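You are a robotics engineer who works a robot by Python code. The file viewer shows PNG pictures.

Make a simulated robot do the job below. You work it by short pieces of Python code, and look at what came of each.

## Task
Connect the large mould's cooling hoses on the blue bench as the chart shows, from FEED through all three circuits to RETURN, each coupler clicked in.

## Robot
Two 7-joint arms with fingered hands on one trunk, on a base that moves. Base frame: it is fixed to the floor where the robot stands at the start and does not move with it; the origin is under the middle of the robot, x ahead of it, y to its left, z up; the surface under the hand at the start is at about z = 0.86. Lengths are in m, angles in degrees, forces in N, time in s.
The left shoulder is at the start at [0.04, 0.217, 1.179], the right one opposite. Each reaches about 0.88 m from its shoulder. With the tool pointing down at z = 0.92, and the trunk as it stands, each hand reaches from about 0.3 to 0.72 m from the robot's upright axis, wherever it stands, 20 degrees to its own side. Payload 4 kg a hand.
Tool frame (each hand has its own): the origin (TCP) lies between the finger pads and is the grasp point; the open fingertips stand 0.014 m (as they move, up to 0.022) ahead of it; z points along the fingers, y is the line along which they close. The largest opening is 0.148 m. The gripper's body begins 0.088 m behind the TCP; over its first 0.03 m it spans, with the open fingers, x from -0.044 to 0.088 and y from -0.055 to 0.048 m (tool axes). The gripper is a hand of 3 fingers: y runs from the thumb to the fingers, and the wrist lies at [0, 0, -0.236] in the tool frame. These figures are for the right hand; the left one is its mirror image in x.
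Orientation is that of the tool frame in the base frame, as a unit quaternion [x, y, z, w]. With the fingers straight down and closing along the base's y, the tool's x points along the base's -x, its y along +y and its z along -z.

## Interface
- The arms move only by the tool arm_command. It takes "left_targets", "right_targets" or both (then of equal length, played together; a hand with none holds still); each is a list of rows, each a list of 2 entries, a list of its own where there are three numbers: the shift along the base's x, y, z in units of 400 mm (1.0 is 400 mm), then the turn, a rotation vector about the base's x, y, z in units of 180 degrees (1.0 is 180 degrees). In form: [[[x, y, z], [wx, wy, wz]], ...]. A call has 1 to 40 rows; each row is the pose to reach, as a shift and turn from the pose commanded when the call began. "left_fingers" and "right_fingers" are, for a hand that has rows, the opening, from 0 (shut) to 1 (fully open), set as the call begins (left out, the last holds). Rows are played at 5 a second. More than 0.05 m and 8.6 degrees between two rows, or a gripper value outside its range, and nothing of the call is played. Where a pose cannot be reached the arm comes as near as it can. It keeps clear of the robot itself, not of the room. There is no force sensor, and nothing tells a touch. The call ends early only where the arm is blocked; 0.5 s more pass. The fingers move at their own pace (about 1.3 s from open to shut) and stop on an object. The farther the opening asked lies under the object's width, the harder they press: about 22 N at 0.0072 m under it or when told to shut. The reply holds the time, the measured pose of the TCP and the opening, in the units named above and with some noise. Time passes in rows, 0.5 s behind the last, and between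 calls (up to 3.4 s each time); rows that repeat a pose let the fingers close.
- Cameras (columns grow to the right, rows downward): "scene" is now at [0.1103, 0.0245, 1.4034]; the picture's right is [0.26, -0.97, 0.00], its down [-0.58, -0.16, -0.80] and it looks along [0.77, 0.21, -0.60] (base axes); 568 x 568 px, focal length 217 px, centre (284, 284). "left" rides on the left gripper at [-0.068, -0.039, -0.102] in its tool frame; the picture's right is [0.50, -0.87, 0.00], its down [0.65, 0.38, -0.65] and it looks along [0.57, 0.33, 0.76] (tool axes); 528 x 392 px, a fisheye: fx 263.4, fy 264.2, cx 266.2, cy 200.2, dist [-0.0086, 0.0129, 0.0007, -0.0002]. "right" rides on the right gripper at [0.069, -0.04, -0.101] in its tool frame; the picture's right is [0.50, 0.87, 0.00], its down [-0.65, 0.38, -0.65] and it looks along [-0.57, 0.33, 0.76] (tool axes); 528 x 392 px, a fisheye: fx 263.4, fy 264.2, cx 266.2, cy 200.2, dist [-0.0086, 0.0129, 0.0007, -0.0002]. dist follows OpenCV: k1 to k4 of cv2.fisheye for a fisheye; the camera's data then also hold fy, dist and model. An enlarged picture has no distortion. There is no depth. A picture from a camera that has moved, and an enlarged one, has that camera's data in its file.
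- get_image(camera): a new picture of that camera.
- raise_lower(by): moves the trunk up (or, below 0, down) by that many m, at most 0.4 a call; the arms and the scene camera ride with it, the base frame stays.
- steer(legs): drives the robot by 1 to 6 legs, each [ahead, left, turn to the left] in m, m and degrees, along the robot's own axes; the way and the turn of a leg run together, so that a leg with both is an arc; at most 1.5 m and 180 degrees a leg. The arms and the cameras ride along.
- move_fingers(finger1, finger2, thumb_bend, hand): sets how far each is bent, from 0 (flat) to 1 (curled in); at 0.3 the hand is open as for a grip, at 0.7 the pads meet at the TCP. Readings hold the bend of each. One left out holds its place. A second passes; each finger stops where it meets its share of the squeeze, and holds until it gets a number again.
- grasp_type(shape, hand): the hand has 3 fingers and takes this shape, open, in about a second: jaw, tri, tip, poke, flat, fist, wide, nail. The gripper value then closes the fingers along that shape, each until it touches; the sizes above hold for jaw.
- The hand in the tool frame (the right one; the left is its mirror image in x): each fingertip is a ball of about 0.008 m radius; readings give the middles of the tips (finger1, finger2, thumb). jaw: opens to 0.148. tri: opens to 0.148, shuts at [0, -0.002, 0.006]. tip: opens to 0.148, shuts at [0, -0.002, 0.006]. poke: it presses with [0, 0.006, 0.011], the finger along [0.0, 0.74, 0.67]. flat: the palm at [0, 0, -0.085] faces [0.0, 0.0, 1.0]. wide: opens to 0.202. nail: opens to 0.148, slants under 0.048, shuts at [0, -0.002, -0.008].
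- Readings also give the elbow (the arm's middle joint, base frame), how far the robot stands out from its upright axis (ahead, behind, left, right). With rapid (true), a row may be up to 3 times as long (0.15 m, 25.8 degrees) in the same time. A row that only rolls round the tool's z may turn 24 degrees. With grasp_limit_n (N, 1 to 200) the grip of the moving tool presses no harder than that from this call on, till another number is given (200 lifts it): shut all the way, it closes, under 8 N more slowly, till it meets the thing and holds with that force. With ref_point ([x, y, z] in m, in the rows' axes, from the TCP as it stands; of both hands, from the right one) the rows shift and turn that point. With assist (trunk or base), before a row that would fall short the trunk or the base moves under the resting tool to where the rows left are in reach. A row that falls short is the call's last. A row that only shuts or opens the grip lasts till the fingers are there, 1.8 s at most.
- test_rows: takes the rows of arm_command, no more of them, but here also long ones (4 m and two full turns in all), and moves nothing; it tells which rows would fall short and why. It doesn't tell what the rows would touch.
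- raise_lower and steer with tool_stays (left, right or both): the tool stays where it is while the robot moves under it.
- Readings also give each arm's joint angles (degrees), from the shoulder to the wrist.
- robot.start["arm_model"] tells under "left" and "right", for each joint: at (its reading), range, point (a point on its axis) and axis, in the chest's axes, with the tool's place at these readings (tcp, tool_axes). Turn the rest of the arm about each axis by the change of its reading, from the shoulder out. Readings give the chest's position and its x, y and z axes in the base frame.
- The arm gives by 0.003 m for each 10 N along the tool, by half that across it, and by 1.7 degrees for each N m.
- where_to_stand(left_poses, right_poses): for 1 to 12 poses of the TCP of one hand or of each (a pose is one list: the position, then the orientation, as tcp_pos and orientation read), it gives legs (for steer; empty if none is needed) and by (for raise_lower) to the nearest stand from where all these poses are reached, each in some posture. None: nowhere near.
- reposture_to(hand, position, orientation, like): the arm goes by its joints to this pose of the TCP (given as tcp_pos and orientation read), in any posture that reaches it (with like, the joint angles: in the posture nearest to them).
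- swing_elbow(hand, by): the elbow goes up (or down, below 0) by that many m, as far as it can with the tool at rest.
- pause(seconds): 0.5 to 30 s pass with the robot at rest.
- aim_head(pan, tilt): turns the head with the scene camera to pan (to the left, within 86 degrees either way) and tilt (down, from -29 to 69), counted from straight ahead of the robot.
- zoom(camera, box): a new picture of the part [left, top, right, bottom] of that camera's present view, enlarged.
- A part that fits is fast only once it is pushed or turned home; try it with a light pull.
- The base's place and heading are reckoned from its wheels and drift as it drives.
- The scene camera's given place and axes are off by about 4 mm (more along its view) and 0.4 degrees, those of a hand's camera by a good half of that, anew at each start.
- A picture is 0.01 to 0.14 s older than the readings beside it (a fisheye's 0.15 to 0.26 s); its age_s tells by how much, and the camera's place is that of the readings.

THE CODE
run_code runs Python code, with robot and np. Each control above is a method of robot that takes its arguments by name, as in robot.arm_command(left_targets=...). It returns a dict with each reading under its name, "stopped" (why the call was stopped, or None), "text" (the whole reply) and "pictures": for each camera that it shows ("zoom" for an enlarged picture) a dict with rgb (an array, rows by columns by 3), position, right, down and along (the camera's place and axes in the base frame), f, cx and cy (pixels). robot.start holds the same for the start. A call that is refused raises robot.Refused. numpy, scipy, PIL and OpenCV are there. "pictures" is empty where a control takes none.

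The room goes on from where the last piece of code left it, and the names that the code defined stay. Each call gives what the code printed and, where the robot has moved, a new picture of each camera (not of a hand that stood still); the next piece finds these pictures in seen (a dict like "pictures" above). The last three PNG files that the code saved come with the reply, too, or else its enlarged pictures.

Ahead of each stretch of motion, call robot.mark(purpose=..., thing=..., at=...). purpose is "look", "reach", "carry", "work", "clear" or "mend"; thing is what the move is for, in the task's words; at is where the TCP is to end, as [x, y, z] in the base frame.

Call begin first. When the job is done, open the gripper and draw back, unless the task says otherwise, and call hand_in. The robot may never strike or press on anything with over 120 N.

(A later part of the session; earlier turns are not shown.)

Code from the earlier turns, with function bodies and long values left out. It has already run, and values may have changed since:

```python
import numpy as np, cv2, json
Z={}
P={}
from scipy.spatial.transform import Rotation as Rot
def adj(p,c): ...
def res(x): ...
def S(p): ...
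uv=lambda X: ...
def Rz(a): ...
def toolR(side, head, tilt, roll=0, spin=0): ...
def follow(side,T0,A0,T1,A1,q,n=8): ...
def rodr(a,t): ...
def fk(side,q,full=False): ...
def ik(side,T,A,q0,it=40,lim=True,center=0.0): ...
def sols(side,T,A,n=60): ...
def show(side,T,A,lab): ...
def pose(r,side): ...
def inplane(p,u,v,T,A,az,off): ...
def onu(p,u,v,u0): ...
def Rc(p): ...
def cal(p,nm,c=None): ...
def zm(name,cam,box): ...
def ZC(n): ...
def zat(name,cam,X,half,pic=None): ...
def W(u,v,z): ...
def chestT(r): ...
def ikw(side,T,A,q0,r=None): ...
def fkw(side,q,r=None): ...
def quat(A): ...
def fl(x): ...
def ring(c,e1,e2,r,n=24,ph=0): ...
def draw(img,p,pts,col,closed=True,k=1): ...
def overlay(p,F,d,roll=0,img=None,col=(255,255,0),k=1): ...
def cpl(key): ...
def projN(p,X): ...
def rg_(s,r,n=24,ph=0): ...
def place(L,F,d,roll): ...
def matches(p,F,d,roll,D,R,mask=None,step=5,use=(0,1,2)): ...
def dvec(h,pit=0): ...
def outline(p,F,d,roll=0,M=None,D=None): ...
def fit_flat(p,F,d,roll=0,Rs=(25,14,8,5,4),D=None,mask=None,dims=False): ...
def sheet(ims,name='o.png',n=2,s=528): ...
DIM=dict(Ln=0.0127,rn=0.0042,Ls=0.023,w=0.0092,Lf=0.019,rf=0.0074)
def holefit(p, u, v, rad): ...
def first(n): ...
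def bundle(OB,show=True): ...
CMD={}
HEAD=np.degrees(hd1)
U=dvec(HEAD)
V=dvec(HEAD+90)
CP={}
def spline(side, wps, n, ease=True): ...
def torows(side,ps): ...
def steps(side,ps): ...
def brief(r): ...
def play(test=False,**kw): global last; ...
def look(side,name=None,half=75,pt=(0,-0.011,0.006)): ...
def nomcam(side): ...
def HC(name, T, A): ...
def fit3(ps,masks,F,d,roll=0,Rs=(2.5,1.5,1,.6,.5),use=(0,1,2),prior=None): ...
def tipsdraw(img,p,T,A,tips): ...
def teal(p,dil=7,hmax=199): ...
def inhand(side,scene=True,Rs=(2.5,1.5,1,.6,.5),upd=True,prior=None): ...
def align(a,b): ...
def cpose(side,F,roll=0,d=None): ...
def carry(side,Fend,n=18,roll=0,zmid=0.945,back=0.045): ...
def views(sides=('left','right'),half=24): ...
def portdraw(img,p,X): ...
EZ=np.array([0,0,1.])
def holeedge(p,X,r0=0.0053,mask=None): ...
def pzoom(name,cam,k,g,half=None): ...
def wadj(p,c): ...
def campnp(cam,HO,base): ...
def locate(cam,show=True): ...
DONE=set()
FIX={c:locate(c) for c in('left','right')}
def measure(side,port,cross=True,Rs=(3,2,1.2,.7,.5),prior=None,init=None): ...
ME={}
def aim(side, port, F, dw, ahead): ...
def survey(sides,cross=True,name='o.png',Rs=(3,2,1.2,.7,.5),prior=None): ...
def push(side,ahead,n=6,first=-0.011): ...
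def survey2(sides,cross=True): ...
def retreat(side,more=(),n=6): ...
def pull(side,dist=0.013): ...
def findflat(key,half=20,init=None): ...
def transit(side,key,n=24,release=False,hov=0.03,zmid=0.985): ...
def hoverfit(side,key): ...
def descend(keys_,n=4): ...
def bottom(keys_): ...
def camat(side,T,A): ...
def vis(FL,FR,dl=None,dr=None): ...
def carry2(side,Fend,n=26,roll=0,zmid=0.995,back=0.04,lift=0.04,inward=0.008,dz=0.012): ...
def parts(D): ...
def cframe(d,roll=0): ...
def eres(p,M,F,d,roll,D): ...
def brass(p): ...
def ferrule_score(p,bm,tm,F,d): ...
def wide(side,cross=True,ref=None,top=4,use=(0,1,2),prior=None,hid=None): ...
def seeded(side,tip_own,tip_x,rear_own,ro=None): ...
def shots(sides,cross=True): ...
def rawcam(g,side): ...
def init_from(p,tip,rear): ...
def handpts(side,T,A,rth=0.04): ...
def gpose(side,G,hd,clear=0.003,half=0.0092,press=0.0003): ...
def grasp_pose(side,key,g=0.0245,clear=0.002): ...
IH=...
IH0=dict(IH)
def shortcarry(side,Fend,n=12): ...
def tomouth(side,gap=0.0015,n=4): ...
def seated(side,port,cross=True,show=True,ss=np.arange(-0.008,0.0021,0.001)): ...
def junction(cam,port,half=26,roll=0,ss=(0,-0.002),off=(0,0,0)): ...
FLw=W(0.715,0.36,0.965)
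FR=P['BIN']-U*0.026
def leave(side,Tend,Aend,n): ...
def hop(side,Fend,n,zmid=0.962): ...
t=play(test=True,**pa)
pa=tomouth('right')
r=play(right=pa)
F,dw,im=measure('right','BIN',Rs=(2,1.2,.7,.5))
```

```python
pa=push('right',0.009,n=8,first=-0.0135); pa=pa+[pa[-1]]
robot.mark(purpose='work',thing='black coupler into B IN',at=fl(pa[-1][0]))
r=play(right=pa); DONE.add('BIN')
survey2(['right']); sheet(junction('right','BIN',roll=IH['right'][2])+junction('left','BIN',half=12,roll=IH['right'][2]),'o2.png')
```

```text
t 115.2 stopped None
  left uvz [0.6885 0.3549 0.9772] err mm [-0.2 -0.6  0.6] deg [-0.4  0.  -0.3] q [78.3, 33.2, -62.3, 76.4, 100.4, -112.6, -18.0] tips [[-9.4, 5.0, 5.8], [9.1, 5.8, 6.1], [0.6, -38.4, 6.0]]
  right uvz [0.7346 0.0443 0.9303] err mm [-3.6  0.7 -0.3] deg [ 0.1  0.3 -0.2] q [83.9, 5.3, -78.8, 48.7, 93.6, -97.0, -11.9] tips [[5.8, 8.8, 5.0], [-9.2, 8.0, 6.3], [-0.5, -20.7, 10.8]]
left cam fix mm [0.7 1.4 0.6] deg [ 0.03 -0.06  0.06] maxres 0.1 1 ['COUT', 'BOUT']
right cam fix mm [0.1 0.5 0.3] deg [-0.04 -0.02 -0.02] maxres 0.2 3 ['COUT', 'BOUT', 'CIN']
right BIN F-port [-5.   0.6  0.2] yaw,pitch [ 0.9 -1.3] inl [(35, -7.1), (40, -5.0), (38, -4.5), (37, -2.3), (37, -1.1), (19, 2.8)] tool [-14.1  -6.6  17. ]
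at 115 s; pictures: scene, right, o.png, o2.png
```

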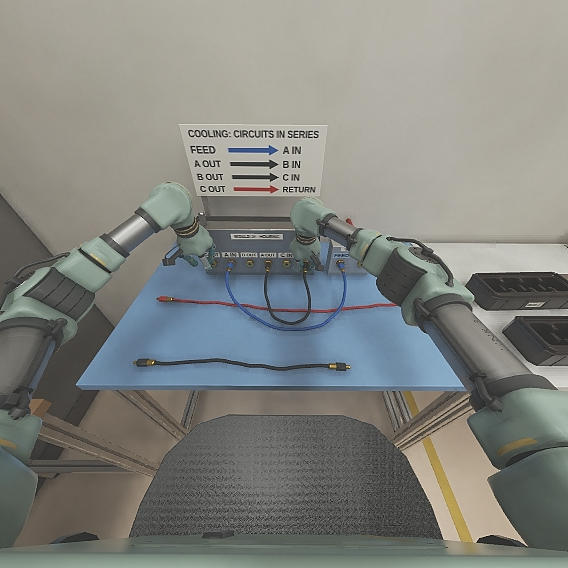

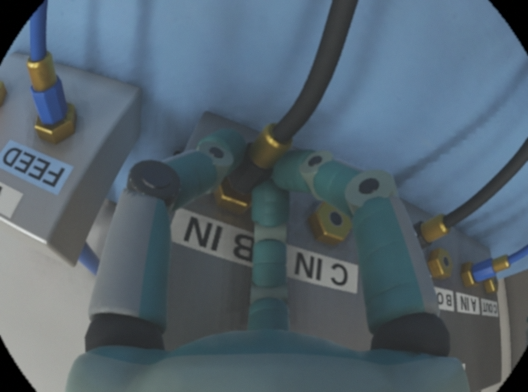

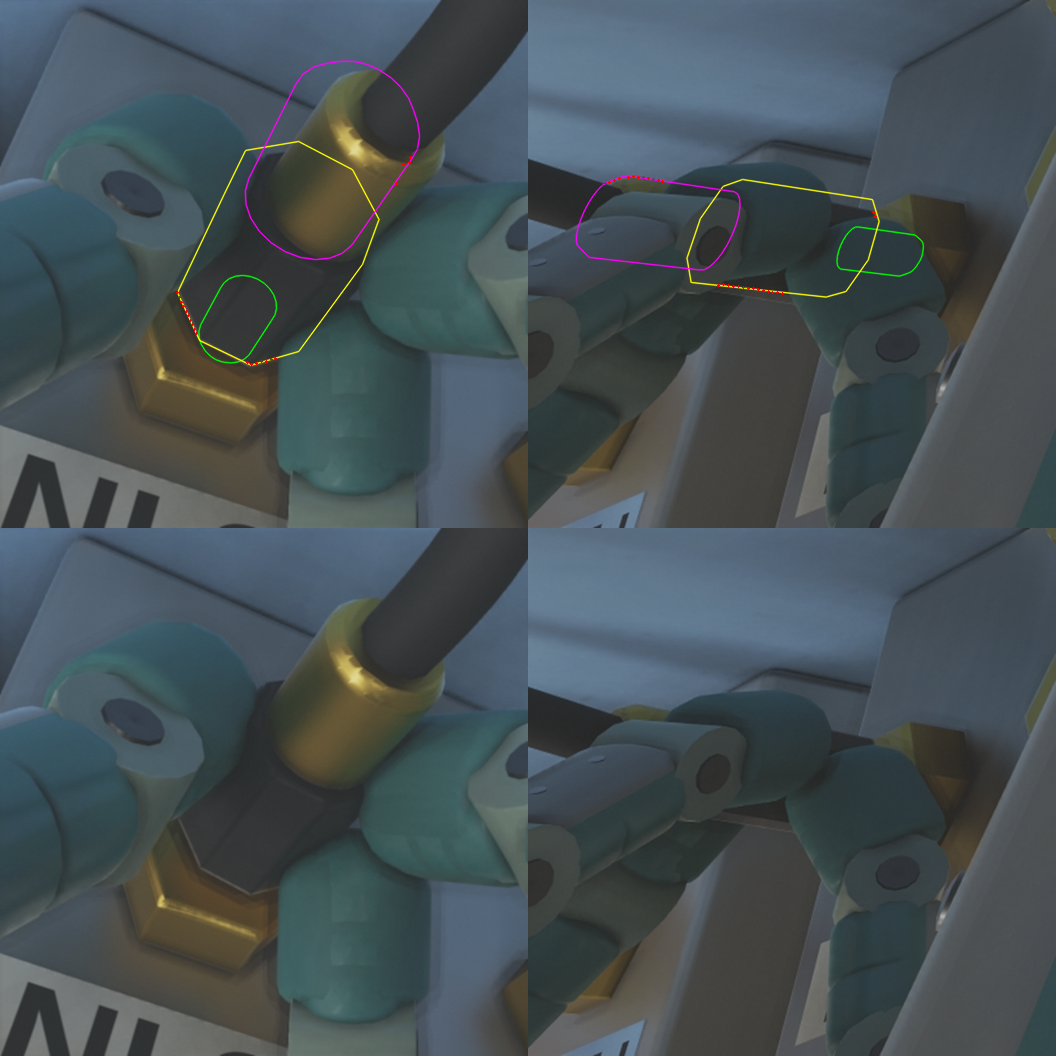

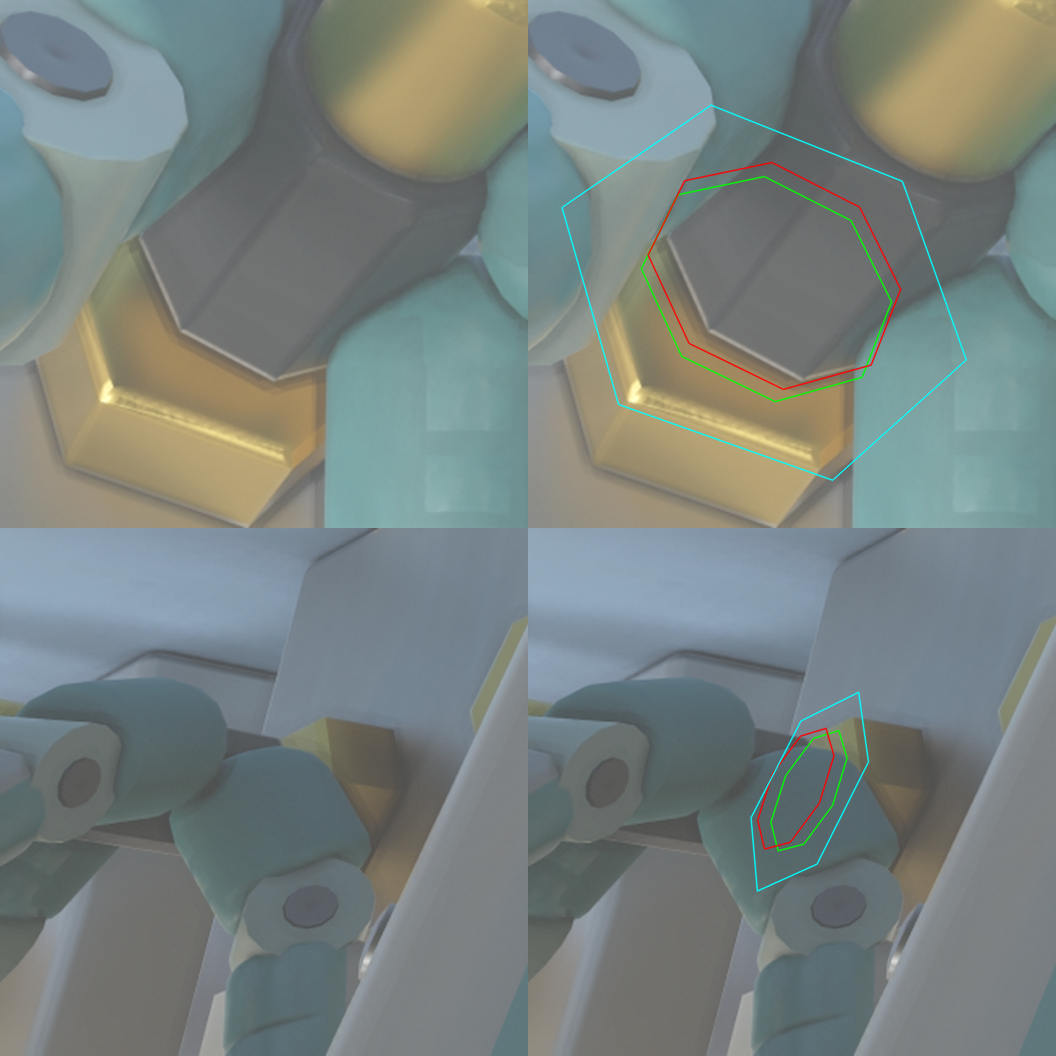

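```python
T0,A0=CMD['right']
robot.mark(purpose='mend',thing='grip on black coupler at B IN',at=fl(T0-U*0.016))
r=play(right=[(T0-U*0.0035+V*0.002,A0)])
r=robot.move_fingers(thumb_bend=0.56,hand='right'); last=r; brief(r)
FIX['right']=locate('right'); FIX['left']=locate('left')
zat('r_cur','right',P['BIN']-U*0.016,62)
sheet([Z['r_cur']['rgb']]+junction('right','BIN',roll=IH['right'][2],ss=(0,-0.0045))[1:])
```

```text
t 116.0 stopped None
  left uvz [0.69   0.3532 0.9758] err mm [ 1.3 -2.4 -0.8] deg [-0.3  0.  -0.3] q [78.3, 33.3, -62.3, 76.6, 100.4, -112.6, -17.9] tips [[-9.4, 5.0, 5.8], [9.1, 5.8, 6.1], [0.6, -38.4, 6.0]]
  right uvz [0.7342 0.0447 0.9304] err mm [-0.5 -0.9 -0.2] deg [ 0.1  0.2 -0.2] q [83.9, 5.6, -79.0, 49.9, 93.4, -97.2, -10.9] tips [[5.8, 8.8, 5.0], [-10.3, 7.6, 5.1], [-0.5, -20.7, 10.8]]
t 117.9 stopped None
  left uvz [0.69   0.3537 0.9757] err mm [ 1.3 -1.8 -0.9] deg [-0.3  0.1 -0.2] q [78.3, 33.4, -62.3, 76.8, 100.5, -112.7, -17.8] tips [[-9.4, 5.0, 5.8], [9.1, 5.8, 6.1], [0.6, -38.4, 6.0]]
  right uvz [0.7347 0.045  0.9302] err mm [ 0.  -0.6 -0.4] deg [ 0.2  0.  -0.2] q [83.9, 5.5, -79.0, 50.0, 93.4, -97.2, -10.7] tips [[8.4, 5.5, 6.1], [-8.7, 5.1, 6.2], [0.2, -36.0, 7.2]]
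right cam fix mm [1.  2.1 0.5] deg [-0.11 -0.04 -0.09] maxres 0.2 3 ['COUT', 'BOUT', 'CIN']
left cam fix mm [1.  1.9 0.9] deg [ 0.04 -0.08  0.07] maxres 0.1 1 ['COUT']
at 118 s; pictures: scene, right, o.png
```

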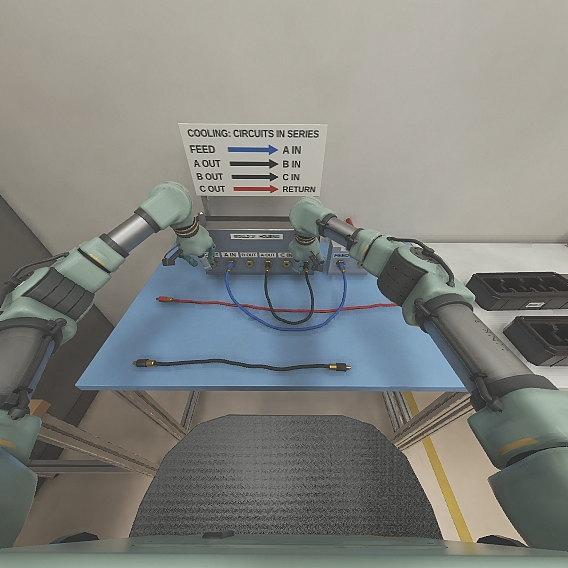

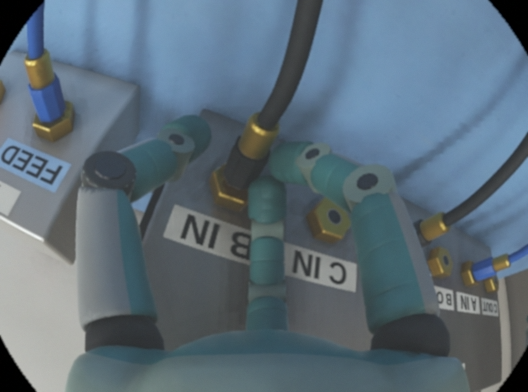

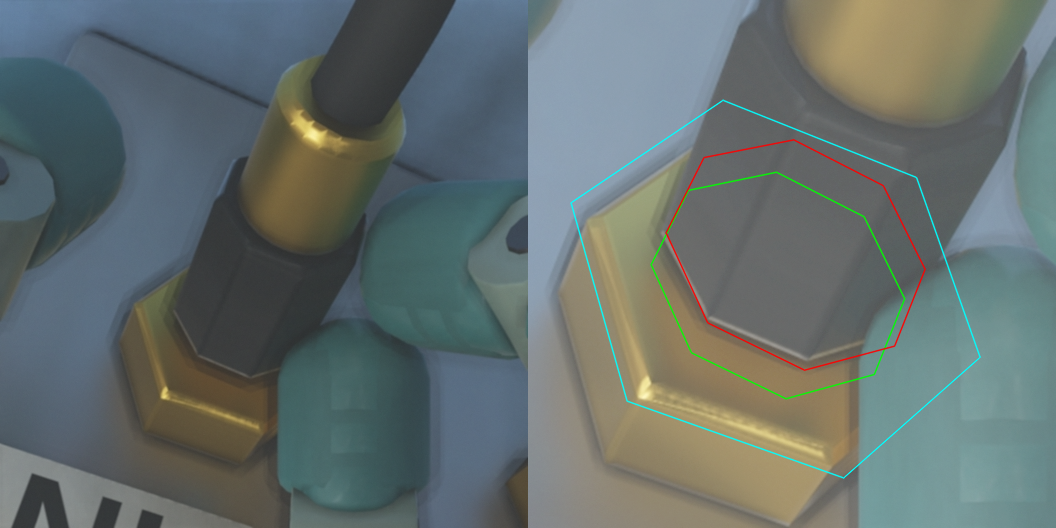

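```python
T,A=pose(last,'right'); p=wadj(HC('r_cur',T,A),FIX['right']); out=[]
for pit in(0,4):
  for s in(-0.0065,-0.005):
    (F,dw,ro),Ms,e,sd=fit3([p],[teal(p)],P['BIN']+U*s,dvec(HEAD,pit),6,(2,1.2,.7,.5),use=(1,2),prior=np.array([.3,1,1,.05,.05,.03])); out.append(((np.abs(eres(p,Ms[0],F,dw,ro,DIM))<1).sum(),F,dw,ro,Ms))
n,F,dw,ro,Ms=max(out,key=lambda o:o[0]); print(n,uv(F-P['BIN'])*1000,np.degrees(uv(dw)),ro); im=outline(p,F,dw,ro,Ms[0])
Te=T+FIX['right'][:3]; off=Te-CMD['right'][0]; print('true-cmd',uv(off)*1000)
A1=toolR('right',HEAD,23); G=F-dw*0.028+EZ*0.002; T1=G-A1@np.array([0,-0.0105,0.006])-off
print('move',uv(T1-CMD['right'][0])*1000)
T0,A0=CMD['right']
r=play(right=spline('right',[(T0+(T1-T0)*0.5+V*0.002+EZ*0.001,Rot.from_rotvec(Rot.from_matrix(A1@A0.T).as_rotvec()*.5).as_matrix()@A0,.5),(T1,A1,1.)],4))
FIX['right']=locate('right'); zat('r_cur','right',P['BIN']-U*0.02,62); T,A=pose(last,'right'); p=wadj(HC('r_cur',T,A),FIX['right'])
Te=T+FIX['right'][:3]; print('in tool',A.T@(F-Te)*1000,A.T@dw)
IH['right']=(A.T@(F-Te),A.T@dw,ro)
sheet([im,outline(p,F,dw,ro)])
```

```text
85 [-4.3333 -0.422  -0.3489] [57.1827  2.2665  2.7938] 5.662741225584768
true-cmd [1.0171 1.5012 0.0806]
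move [-12.4587  -2.3101  -5.9217]
t 119.8 stopped None
  left uvz [0.6911 0.3552 0.9763] err mm [ 2.4 -0.3 -0.3] deg [-0.3  0.1 -0.2] q [78.3, 33.4, -62.3, 76.8, 100.5, -112.7, -17.8] tips [[-9.4, 5.0, 5.8], [9.1, 5.8, 6.1], [0.6, -38.4, 6.0]]
  right uvz [0.7209 0.0442 0.9258] err mm [-1.3  0.9  1.1] deg [-0.   0.2  0.2] q [82.2, 11.3, -79.7, 63.2, 90.0, -95.3, -9.6] tips [[8.4, 5.5, 6.1], [-8.2, 4.9, 6.6], [0.0, -33.7, 5.8]]
right cam fix mm [0.7 1.7 0.2] deg [ 0.07 -0.02 -0.19] maxres 0.2 2 ['COUT', 'CIN']
in tool [-26.5928 -10.6732  19.1375] [-0.9391  0.0365  0.3418]
at 120 s; pictures: scene, right, o.png
```

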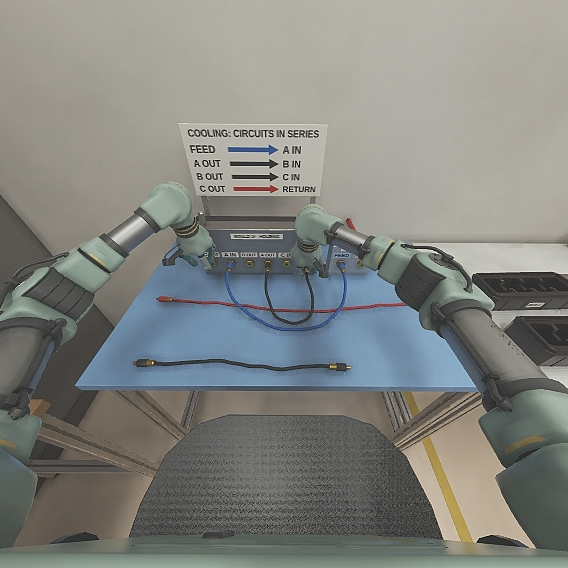

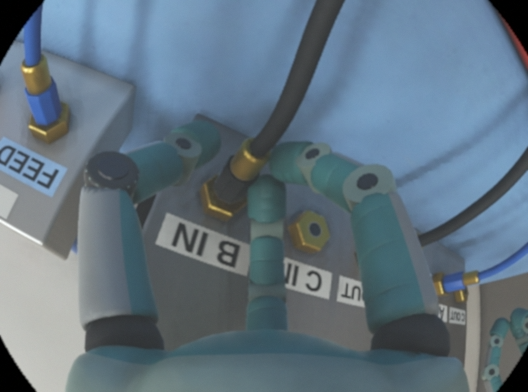

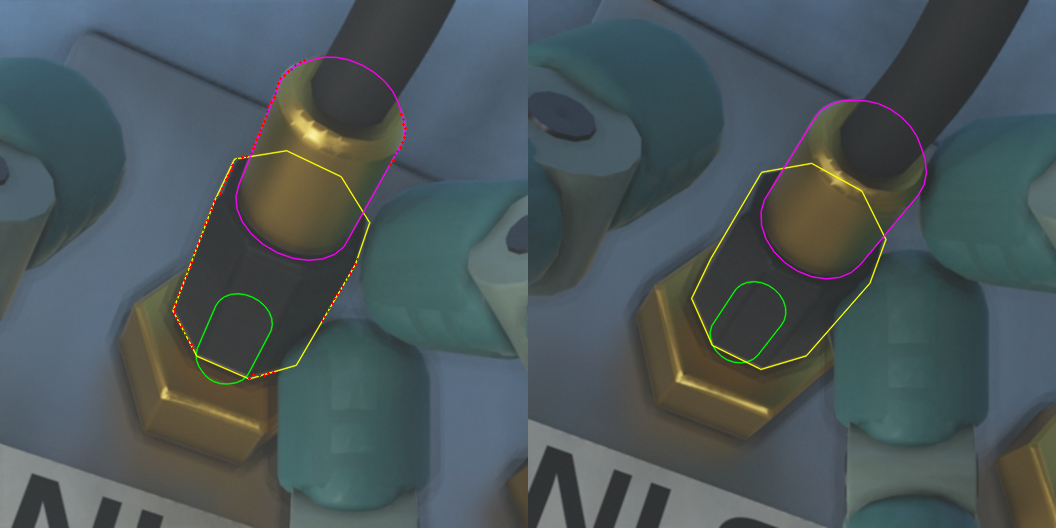

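```python
r=robot.move_fingers(thumb_bend=0.72,hand='right'); last=r; brief(r)
FIX['right']=locate('right'); FIX['left']=locate('left'); zat('r_cur','right',P['BIN']-U*0.02,62); T,A=pose(last,'right'); p=wadj(HC('r_cur',T,A),FIX['right'])
def insocket(side,port,p,yaws=(-6,-2,2),pits=(-3,2),ss=(-0.006,-0.0035)):
    out=[]; bm=brass(p); mk=teal(p)
    for ya in yaws:
      for pit in pits:
        for s in ss:
            d0=dvec(HEAD+ya,pit); (F,dw,ro),Ms,e,sd=fit3([p],[mk],P[port]+U*0.002+d0*(s-0.002),d0,IH[side][2],(1.5,1,.6),use=(1,2),prior=np.array([.3,1,1,.05,.05,.03]))
            out.append(((np.abs(eres(p,Ms[0],F,dw,ro,DIM))<1).sum()+100*ferrule_score(p,bm,mk,F,dw),F,dw,ro,Ms))
    n,F,dw,ro,Ms=max(out,key=lambda o:o[0]); T,A=pose(last,side); Te=T+FIX[side][:3]; IH[side]=(A.T@(F-Te),A.T@dw,ro); ME[side]=(F,dw)
    print(int(n),'F-port',(uv(F-P[port])*1000).round(1),'yaw,pitch',np.degrees(uv(dw))[1:].round(1),'tool',(IH[side][0]*1000).round(1),IH[side][1].round(3)); return outline(p,F,dw,ro,Ms[0])
im=insocket('right','BIN',p); zat('xw','left',P['BIN']-U*0.025,26)
sheet([im,Z['xw']['rgb']])
```

```text
t 121.2 stopped None
  left uvz [0.691  0.3543 0.9761] err mm [ 2.3 -1.2 -0.5] deg [-0.3  0.1 -0.2] q [78.3, 33.4, -62.3, 76.7, 100.5, -112.6, -17.8] tips [[-9.4, 5.0, 5.8], [9.1, 5.8, 6.1], [0.6, -38.4, 6.0]]
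  right uvz [0.7206 0.0422 0.9255] err mm [-1.7 -1.   0.8] deg [-0.1  0.2  0. ] q [82.2, 11.3, -79.8, 63.1, 90.0, -95.4, -9.6] tips [[7.8, 6.8, 5.7], [-9.2, 9.0, 6.0], [-0.4, -17.6, 9.4]]
right cam fix mm [1.1 0.8 0.6] deg [ 0.03 -0.05 -0.19] maxres 0.1 2 ['COUT', 'CIN']
left cam fix mm [0.4 0.7 0.4] deg [ 0.02 -0.04  0.04] maxres 0.1 1 ['COUT', 'BOUT']
41 F-port [-5.6  0.   0. ] yaw,pitch [-1.3  2.8] tool [-25.4  -7.3  18.4] [-0.94  -0.024  0.341]
at 121 s; pictures: scene, right, o.png
```

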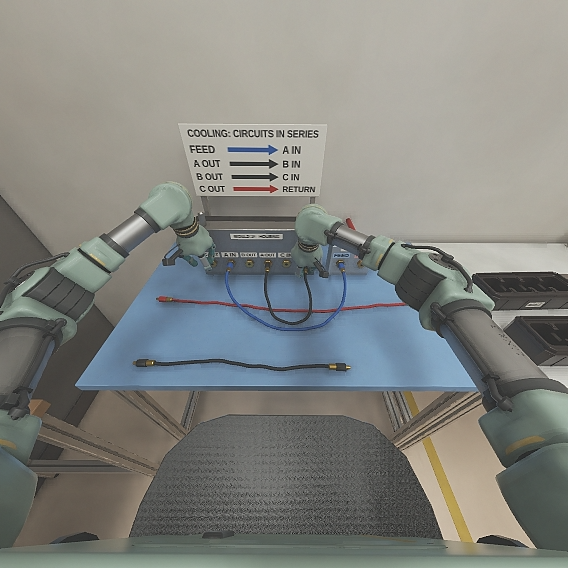

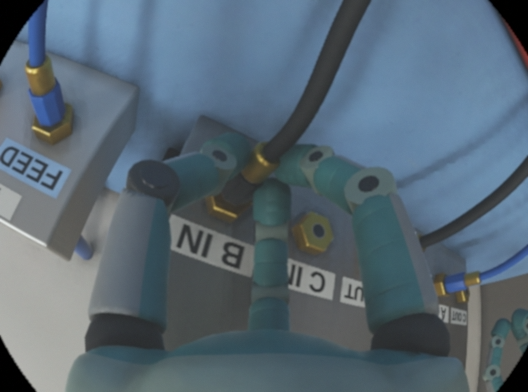

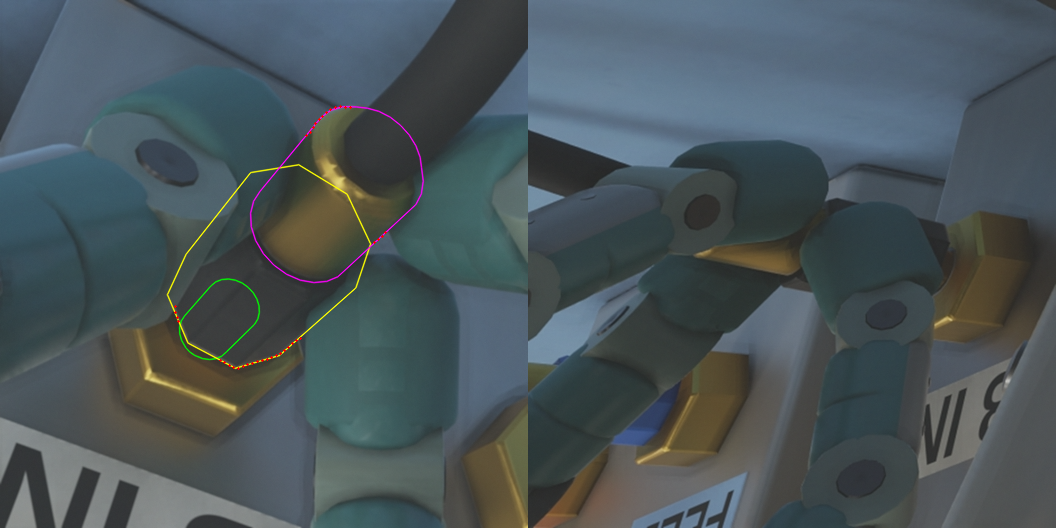

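```python
pa=push('right',0.008,n=6,first=-0.0135); pa=pa+[pa[-1]]
robot.mark(purpose='work',thing='black coupler into B IN',at=fl(pa[-1][0]))
r=play(right=pa)
FIX['right']=locate('right'); FIX['left']=locate('left'); zat('r_cur','right',P['BIN']-U*0.02,62); p=wadj(HC('r_cur',*pose(last,'right')),FIX['right'])
im=insocket('right','BIN',p,ss=(-0.004,-0.002,0.0)); zat('xw','left',P['BIN']-U*0.025,26)
sheet([im,Z['xw']['rgb']]+junction('right','BIN',roll=IH['right'][2]))
```

```text
t 123.1 stopped None
  left uvz [0.6892 0.3532 0.9774] err mm [ 0.5 -2.3  0.8] deg [-0.2  0.  -0.3] q [78.2, 33.0, -62.3, 75.9, 100.2, -112.5, -18.4] tips [[-9.4, 5.0, 5.8], [9.1, 5.8, 6.1], [0.6, -38.4, 6.0]]
  right uvz [0.7286 0.0412 0.9279] err mm [-7.4 -1.3  1.7] deg [-0.2  0.4 -0.4] q [82.8, 7.9, -78.2, 53.3, 93.1, -95.9, -17.2] tips [[8.9, 8.3, 5.8], [-7.2, 9.7, 6.0], [-0.4, -17.6, 9.4]]
right cam fix mm [0.2 1.5 0.3] deg [-0.03 -0.01 -0.  ] maxres 0.1 2 ['COUT', 'CIN']
left cam fix mm [0.5 1.6 0.3] deg [ 0.04 -0.03  0.06] maxres 0.1 1 ['COUT', 'BOUT']
44 F-port [-0.7 -0.2  0.5] yaw,pitch [0.  0.6] tool [-23.7  -7.5  17.7] [-0.945 -0.016  0.328]
at 123 s; pictures: scene, right, o.png
```

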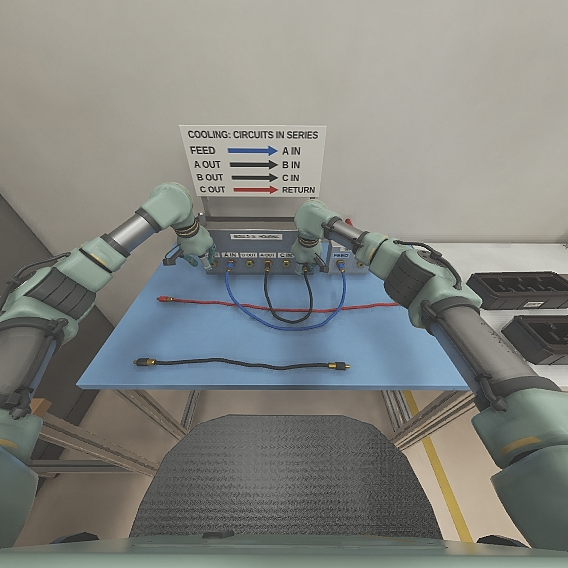

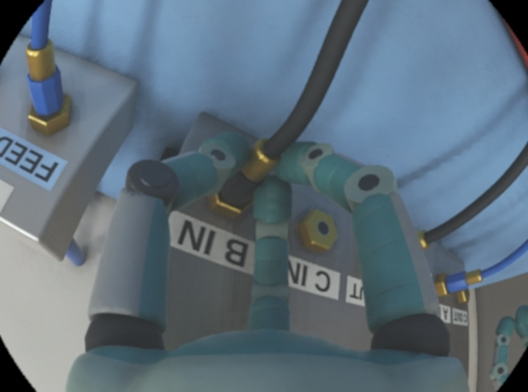

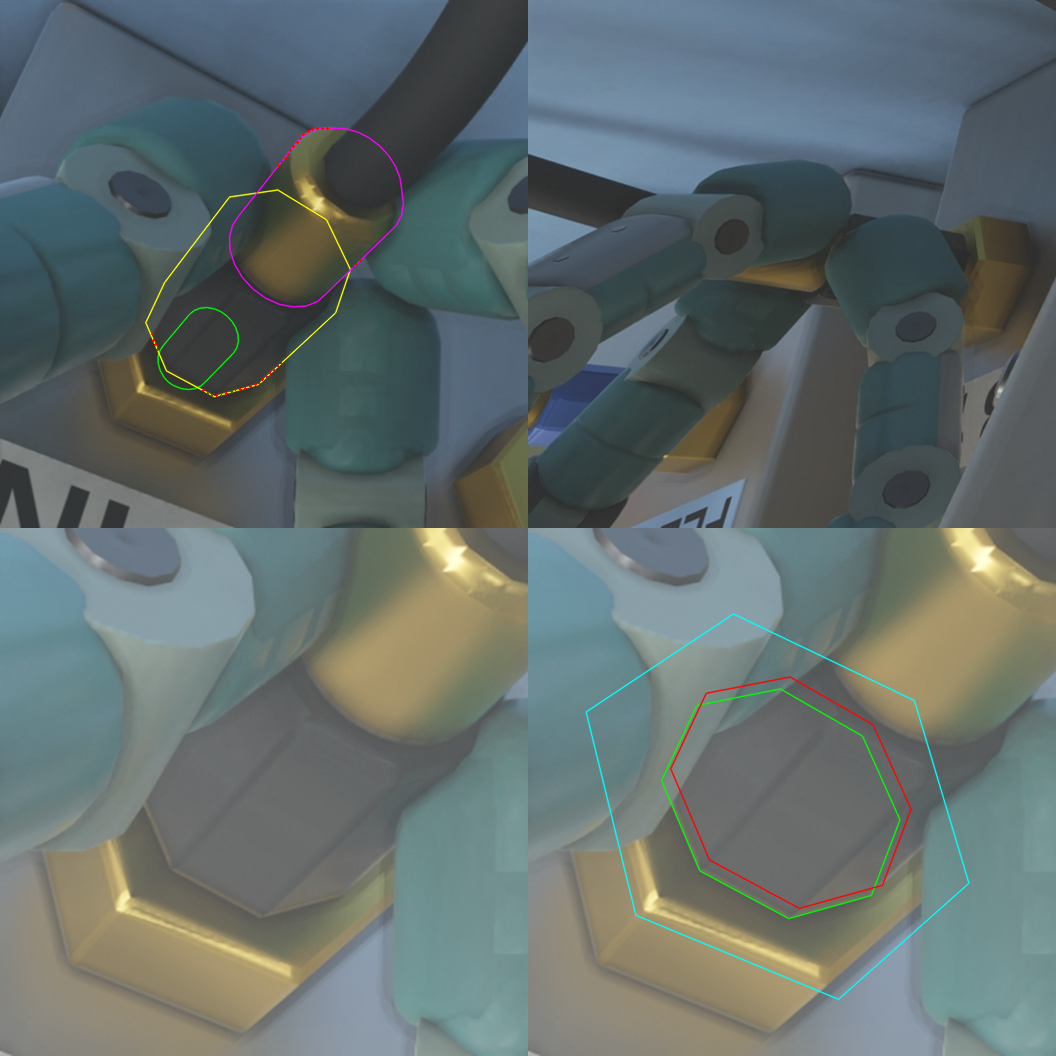

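```python
r=pull('right',0.0125); FIX['right']=locate('right'); FIX['left']=locate('left')
sheet(junction('right','BIN',roll=IH['right'][2])+junction('left','BIN',half=12,roll=IH['right'][2]))
```

```text
t 124.3 stopped None
  left uvz [0.6906 0.3551 0.9756] err mm [ 1.9 -0.4 -1. ] deg [-0.1  0.1 -0.3] q [78.3, 33.5, -62.4, 77.0, 100.6, -112.7, -17.6] tips [[-9.4, 5.0, 5.8], [9.1, 5.8, 6.1], [0.6, -38.4, 6.0]]
  right uvz [0.7262 0.0414 0.9276] err mm [ 2.7 -1.1  1.4] deg [-0.2 -0.3  0.1] q [82.7, 9.9, -78.6, 58.7, 92.6, -96.5, -13.9] tips [[7.8, 7.5, 6.1], [-8.9, 7.7, 7.6], [-0.4, -17.6, 9.4]]
right cam fix mm [0.6 1.7 0.2] deg [ 0.03 -0.02 -0.13] maxres 0.2 2 ['COUT', 'CIN']
left cam fix mm [0.8 0.5 0.9] deg [ 0.01 -0.08  0.03] maxres 0.1 1 ['COUT']
at 124 s; pictures: scene, o.png
```

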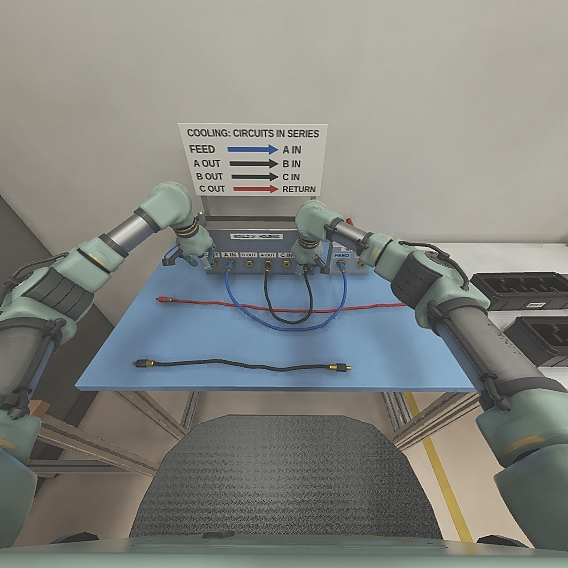

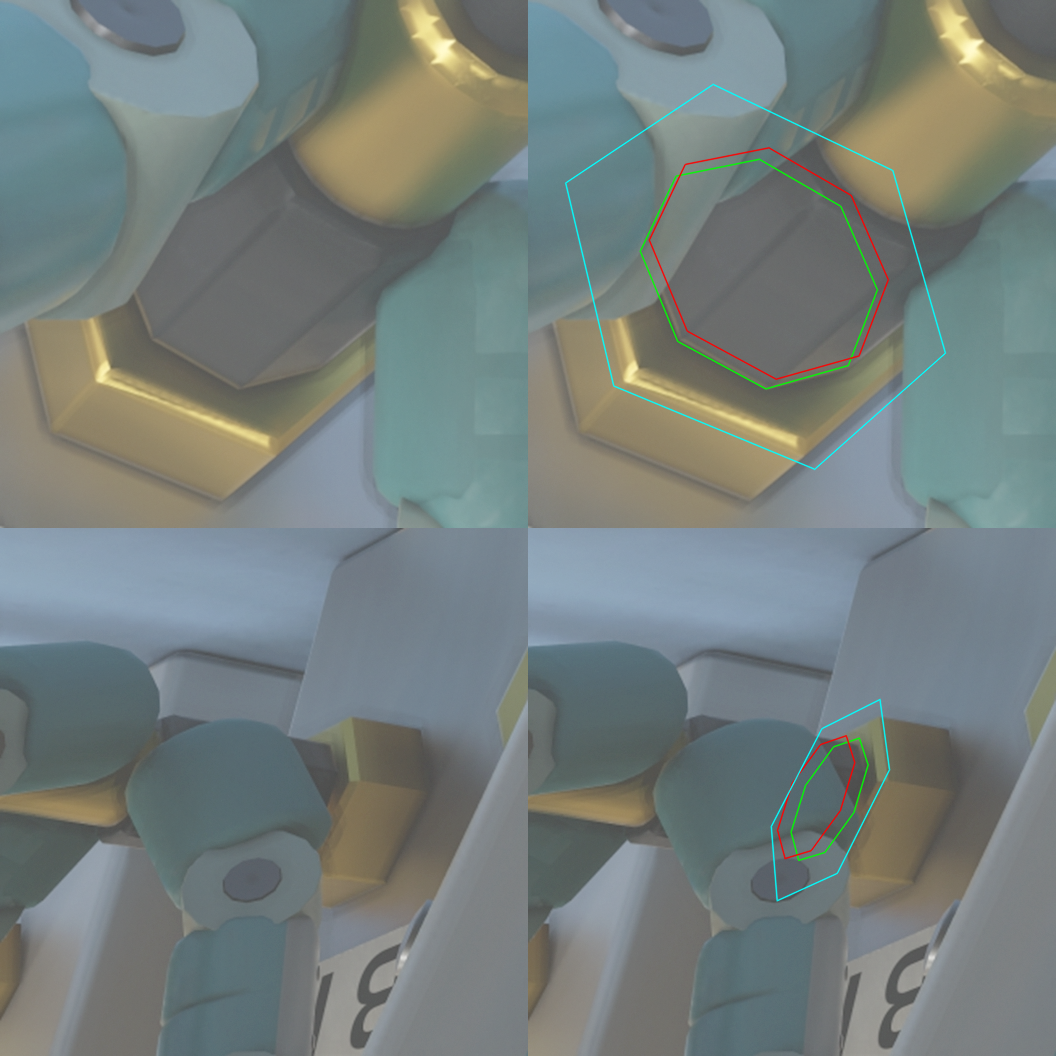

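```python
robot.mark(purpose='clear',thing='black coupler in B IN',at=fl(CMD['right'][0]))
r=robot.move_fingers(thumb_bend=0.54,hand='right'); last=r; brief(r)
CP['blk2R']=(W(0.402,-0.0465,0.8682),dvec(HEAD-91))
sheet([findflat(k) for k in('blk2L','blk2R')])
TILT=19; ROLL=-3
def grasp_pose(side,key,g=0.0275,clear=0.002):
    F,d=CP[key]; return gpose(side,F-d*g+EZ*0.002,np.degrees(np.arctan2(d[1],d[0])),clear)
pa={'left':transit('left','blk2L',25,False,hov=0.025),'right':transit('right','blk2R',25,True,hov=0.025)}
t=play(test=True,**pa)
```

```text
t 125.9 stopped None
  left uvz [0.6902 0.3548 0.9757] err mm [ 1.5 -0.8 -0.9] deg [-0.3  0.1 -0.3] q [78.3, 33.4, -62.3, 76.8, 100.5, -112.7, -17.8] tips [[-9.4, 5.0, 5.8], [9.1, 5.8, 6.1], [0.6, -38.4, 6.0]]
  right uvz [0.725  0.0431 0.9265] err mm [1.5 0.6 0.3] deg [-0.2 -0.1 -0. ] q [82.6, 9.9, -78.6, 58.8, 92.9, -96.6, -13.9] tips [[8.3, 5.3, 6.3], [-17.3, 9.6, 8.8], [-0.1, -45.1, 7.5]]
blk2L [0.4106 0.4794 0.8682] moved [-0.1  0.1  0. ] head 89.8 roll 6 130
blk2R [ 0.402  -0.0449  0.8682] moved [-0.   1.6  0. ] head -92.1 roll -7 127
{'left': (np.float64(0.018063803620264114), np.float64(5.767746015276293)), 'right': (np.float64(0.025296392854894427), np.float64(8.63444239155664))}
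every row is in reach
left fingertips at the last pose, as now bent (base frame): [[0.352, 0.507, 0.893], [0.35, 0.524, 0.899], [0.308, 0.509, 0.898]]
right fingertips at the last pose, as now bent (base frame): [[0.418, 0.058, 0.893], [0.427, 0.034, 0.898], [0.37, 0.043, 0.897]]
at 126 s; pictures: scene, right, o.png
```

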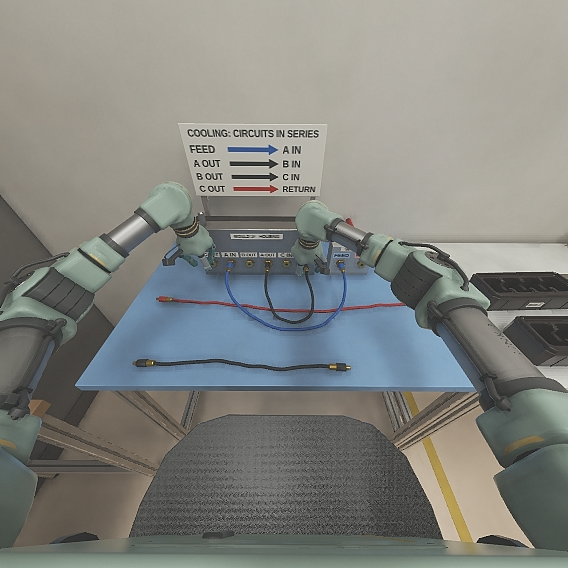

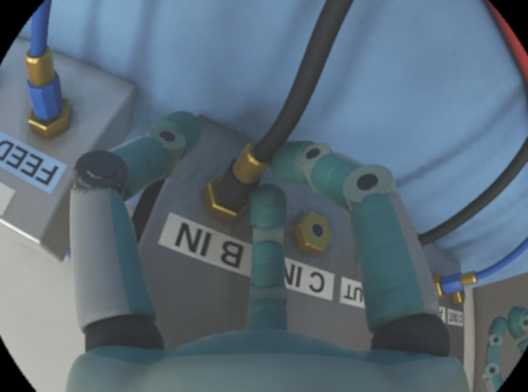

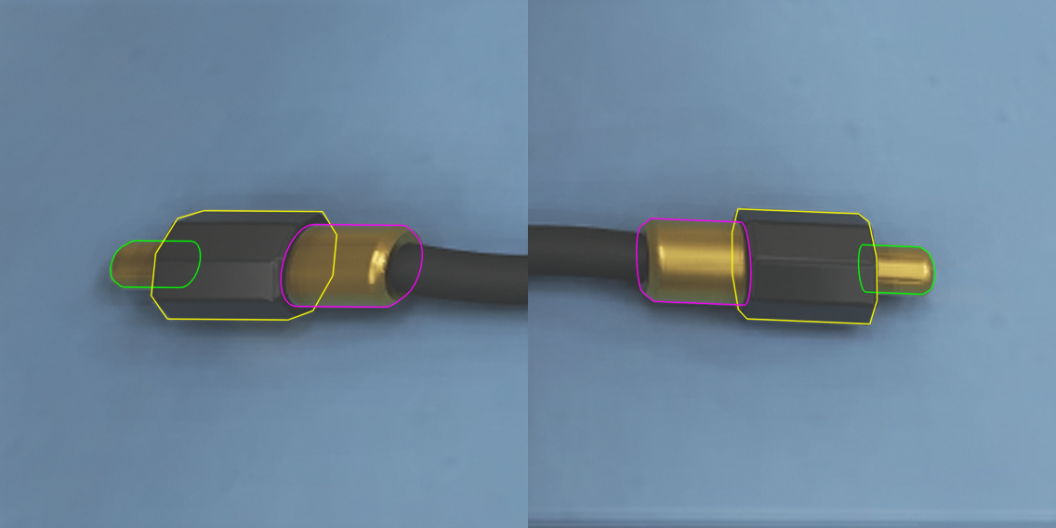

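```python
pa={'left':transit('left','blk2L',27,False,hov=0.025),'right':transit('right','blk2R',27,True,hov=0.025)}
robot.mark(purpose='reach',thing='second black hose couplers',at=fl(grasp_pose('left','blk2L')[0]))
r=play(**pa)
def shape_ok(side):
    t=np.array(last[side+'_fingertips']); return abs(abs(t[0,0])-.0085)<.0017 and abs(abs(t[1,0])-.0085)<.0017 and abs(t[0,1]-.005)<.0015 and abs(t[1,1]-.005)<.0015 and abs(t[2,1]+.038)<.004 and abs(t[2,2]-.006)<.0015
for s in('left','right'):
    if not shape_ok(s): last=robot.move_fingers(finger1=0.69,finger2=0.69,thumb_bend=0.54,hand=s); print('reset',s,last[s+'_fingertips'])
sheet([hoverfit('left','blk2L'),hoverfit('right','blk2R')])
```

```text
t 132.6 stopped None
  left uvz [0.4248 0.449  0.9015] err mm [-0.  -0.9 -0.3] deg [ 0.3 -0.  -0.1] q [92.4, 55.9, -104.0, 121.8, 120.8, -120.9, 107.1] tips [[-9.4, 5.0, 5.8], [9.1, 5.8, 6.1], [0.6, -38.4, 6.0]]
  right uvz [ 0.4181 -0.017   0.902 ] err mm [ 0.7 -0.9  0.2] deg [-0.2  0.2  0.1] q [103.7, 16.6, -117.9, 114.5, 127.5, -98.2, 124.1] tips [[8.3, 5.3, 6.3], [-7.4, 5.8, 5.8], [0.5, -37.0, 5.7]]
left blk2L hand cam - scene [-0.1 -3.5  0. ] head 90.2 103 tcp err [-0.  -0.9 -0.3]
right blk2R hand cam - scene [0.9 1.  0. ] head -92.3 104 tcp err [ 0.7 -0.9  0.2]
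at 133 s; pictures: scene, right, left, o.png
```

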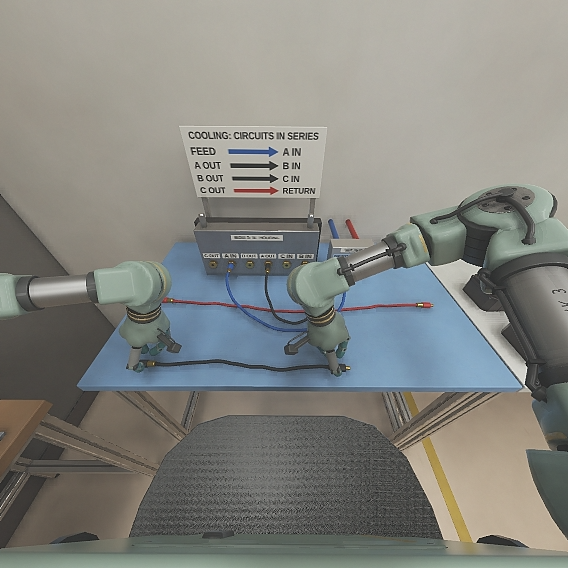

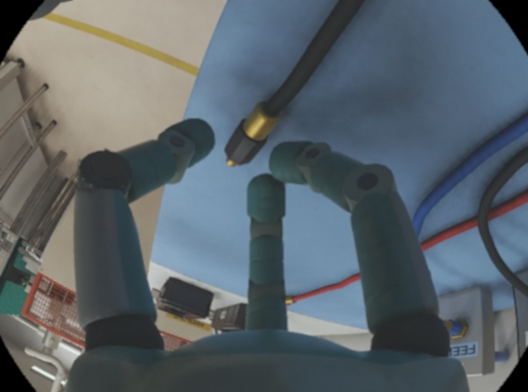

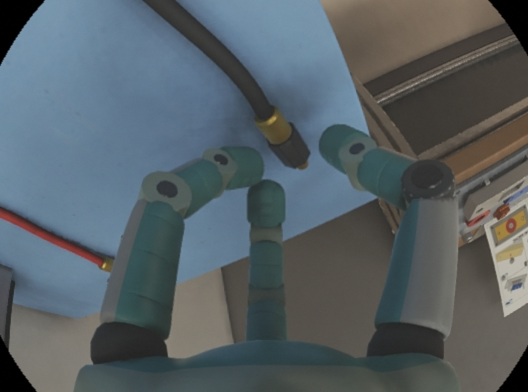

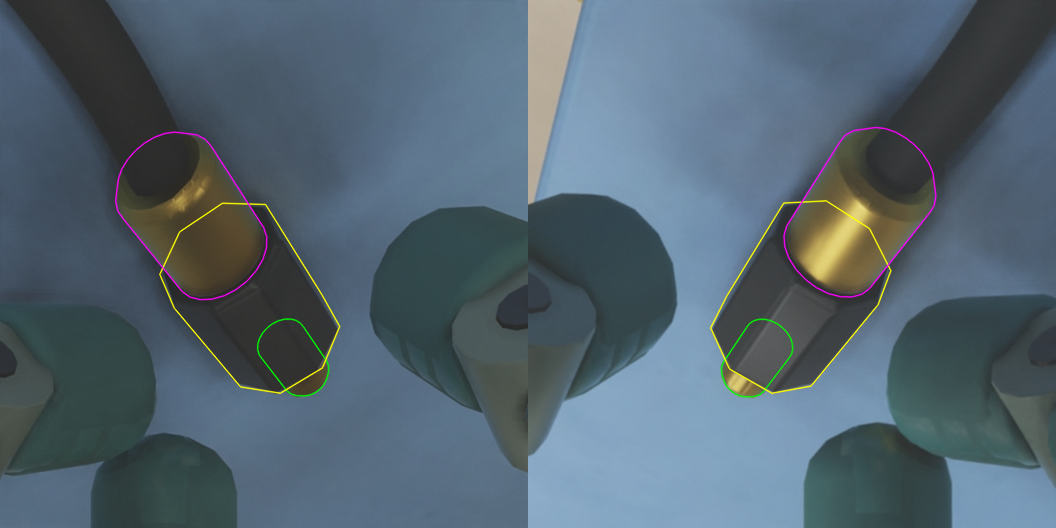

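```python
pa=descend({'left':'blk2L','right':'blk2R'}); r=play(**pa); bottom({'left':'blk2L','right':'blk2R'})
```

```text
t 133.9 stopped None
  left uvz [0.4261 0.4475 0.8768] err mm [ 1.2 -0.5 -0. ] deg [0.1 0.1 0.2] q [87.5, 55.3, -102.4, 120.6, 117.0, -119.8, 107.2] tips [[-9.4, 5.0, 5.8], [9.1, 5.8, 6.1], [0.6, -38.4, 6.0]]
  right uvz [ 0.417  -0.016   0.8766] err mm [-0.6 -1.2 -0.2] deg [-0.2  0.2  0.2] q [100.7, 16.1, -119.0, 113.4, 124.1, -97.1, 124.3] tips [[8.3, 5.3, 6.3], [-7.4, 5.8, 5.8], [0.5, -37.0, 5.7]]
left blk2L hand cam - scene [ 0.8 -0.6  0. ] head 90.3 94 tcp err [ 1.2 -0.5 -0. ]
   in tool [ 24.2 -14.1  18.4] g 26.9 axis y at tips -14.1 tcp z 0.8768
right blk2R hand cam - scene [-2.4  1.3  0. ] head -92.4 90 tcp err [-0.6 -1.2 -0.2]
   in tool [-22.9 -15.3  17.8] g 25.5 axis y at tips -15.1 tcp z 0.8766
at 134 s; pictures: scene, right, left, o.png
```

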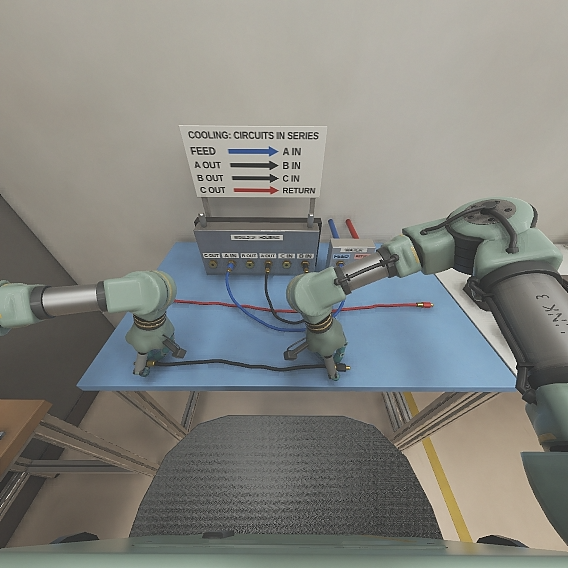

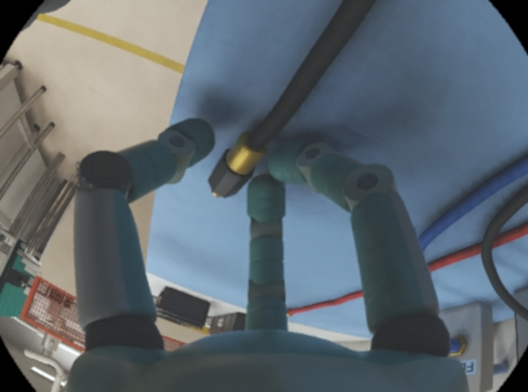

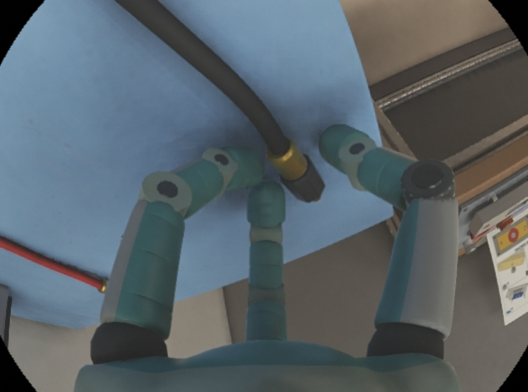

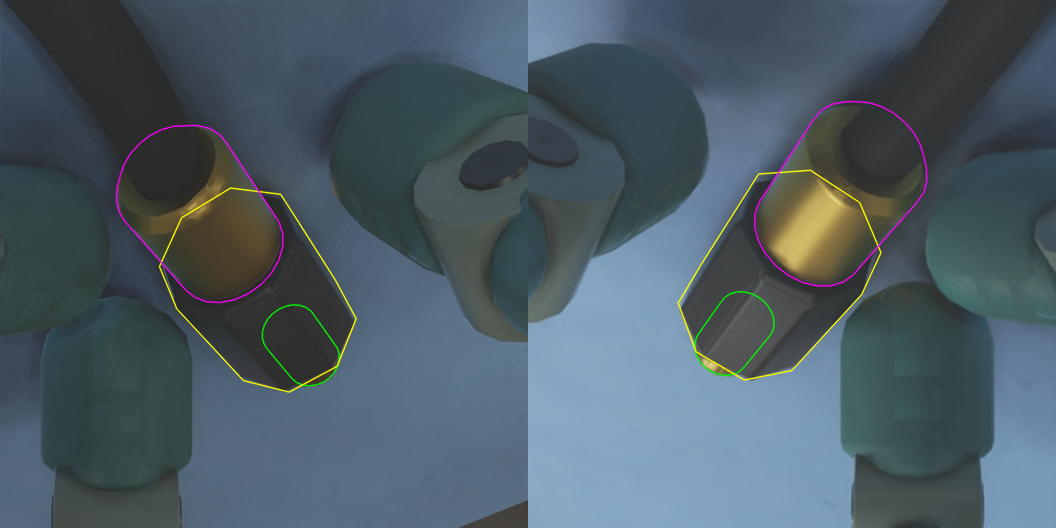

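```python
pa={'right':[(CMD['right'][0]+V*0.0022-U*0.0015-EZ*0.001,CMD['right'][1])],'left':[(CMD['left'][0]-V*0.001-U*0.001-EZ*0.001,CMD['left'][1])]}
r=play(**pa)
r=robot.move_fingers(thumb_bend=0.72,hand='left')
r=robot.move_fingers(thumb_bend=0.72,hand='right'); last=r; brief(r); print(r['left_bend'],r['right_bend'])
IH0={'left':(np.array([24.5,-6,19])/1000,np.array([0.945,-0.03,0.326]),10),'right':(np.array([-24.5,-6,19])/1000,np.array([-0.945,-0.03,0.326]),-10)}; IH=dict(IH0)
for s in('left','right'): look(s,pt=IH[s][0]-IH[s][1]*.013,half=66)
for side in('left','right'):
    T,A=pose(last,side); zat('s_'+side,'scene',T+A@np.array([0,0,0.012]),24)
sheet([Z['l_cur']['rgb'],Z['r_cur']['rgb'],Z['s_left']['rgb'],Z['s_right']['rgb']])
```

```text
t 134.7 stopped None
  left uvz [0.4241 0.4467 0.8762] err mm [ 0.2 -0.3  0.4] deg [0.1 0.1 0.1] q [87.4, 55.3, -102.5, 120.8, 116.8, -119.7, 107.3] tips [[-8.6, 4.5, 5.1], [9.1, 5.8, 6.1], [0.6, -38.4, 6.0]]
  right uvz [ 0.4153 -0.0122  0.8765] err mm [-0.8  0.3  0.7] deg [-0.2  0.2  0.2] q [100.6, 15.5, -119.0, 113.5, 124.1, -96.9, 124.8] tips [[8.4, 4.8, 5.7], [-7.4, 5.8, 5.8], [0.5, -37.0, 5.7]]
t 137.6 stopped None
  left uvz [0.424  0.4465 0.8782] err mm [ 0.1 -0.6  2.4] deg [0.1 0.1 0.1] q [87.6, 55.3, -102.5, 120.8, 117.1, -119.8, 107.4] tips [[-8.1, 9.0, 5.7], [8.7, 8.4, 6.7], [-0.5, -17.0, 8.5]]
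  right uvz [ 0.4158 -0.0123  0.8785] err mm [-0.4  0.3  2.7] deg [-0.1  0.1  0.3] q [100.7, 15.6, -118.9, 113.4, 124.2, -96.9, 124.6] tips [[6.9, 6.8, 7.0], [-10.2, 6.2, 6.6], [0.1, -19.4, 10.3]]
[0.68, 0.67, 0.68] [0.69, 0.68, 0.68]
at 138 s; pictures: scene, right, left, o.png
```

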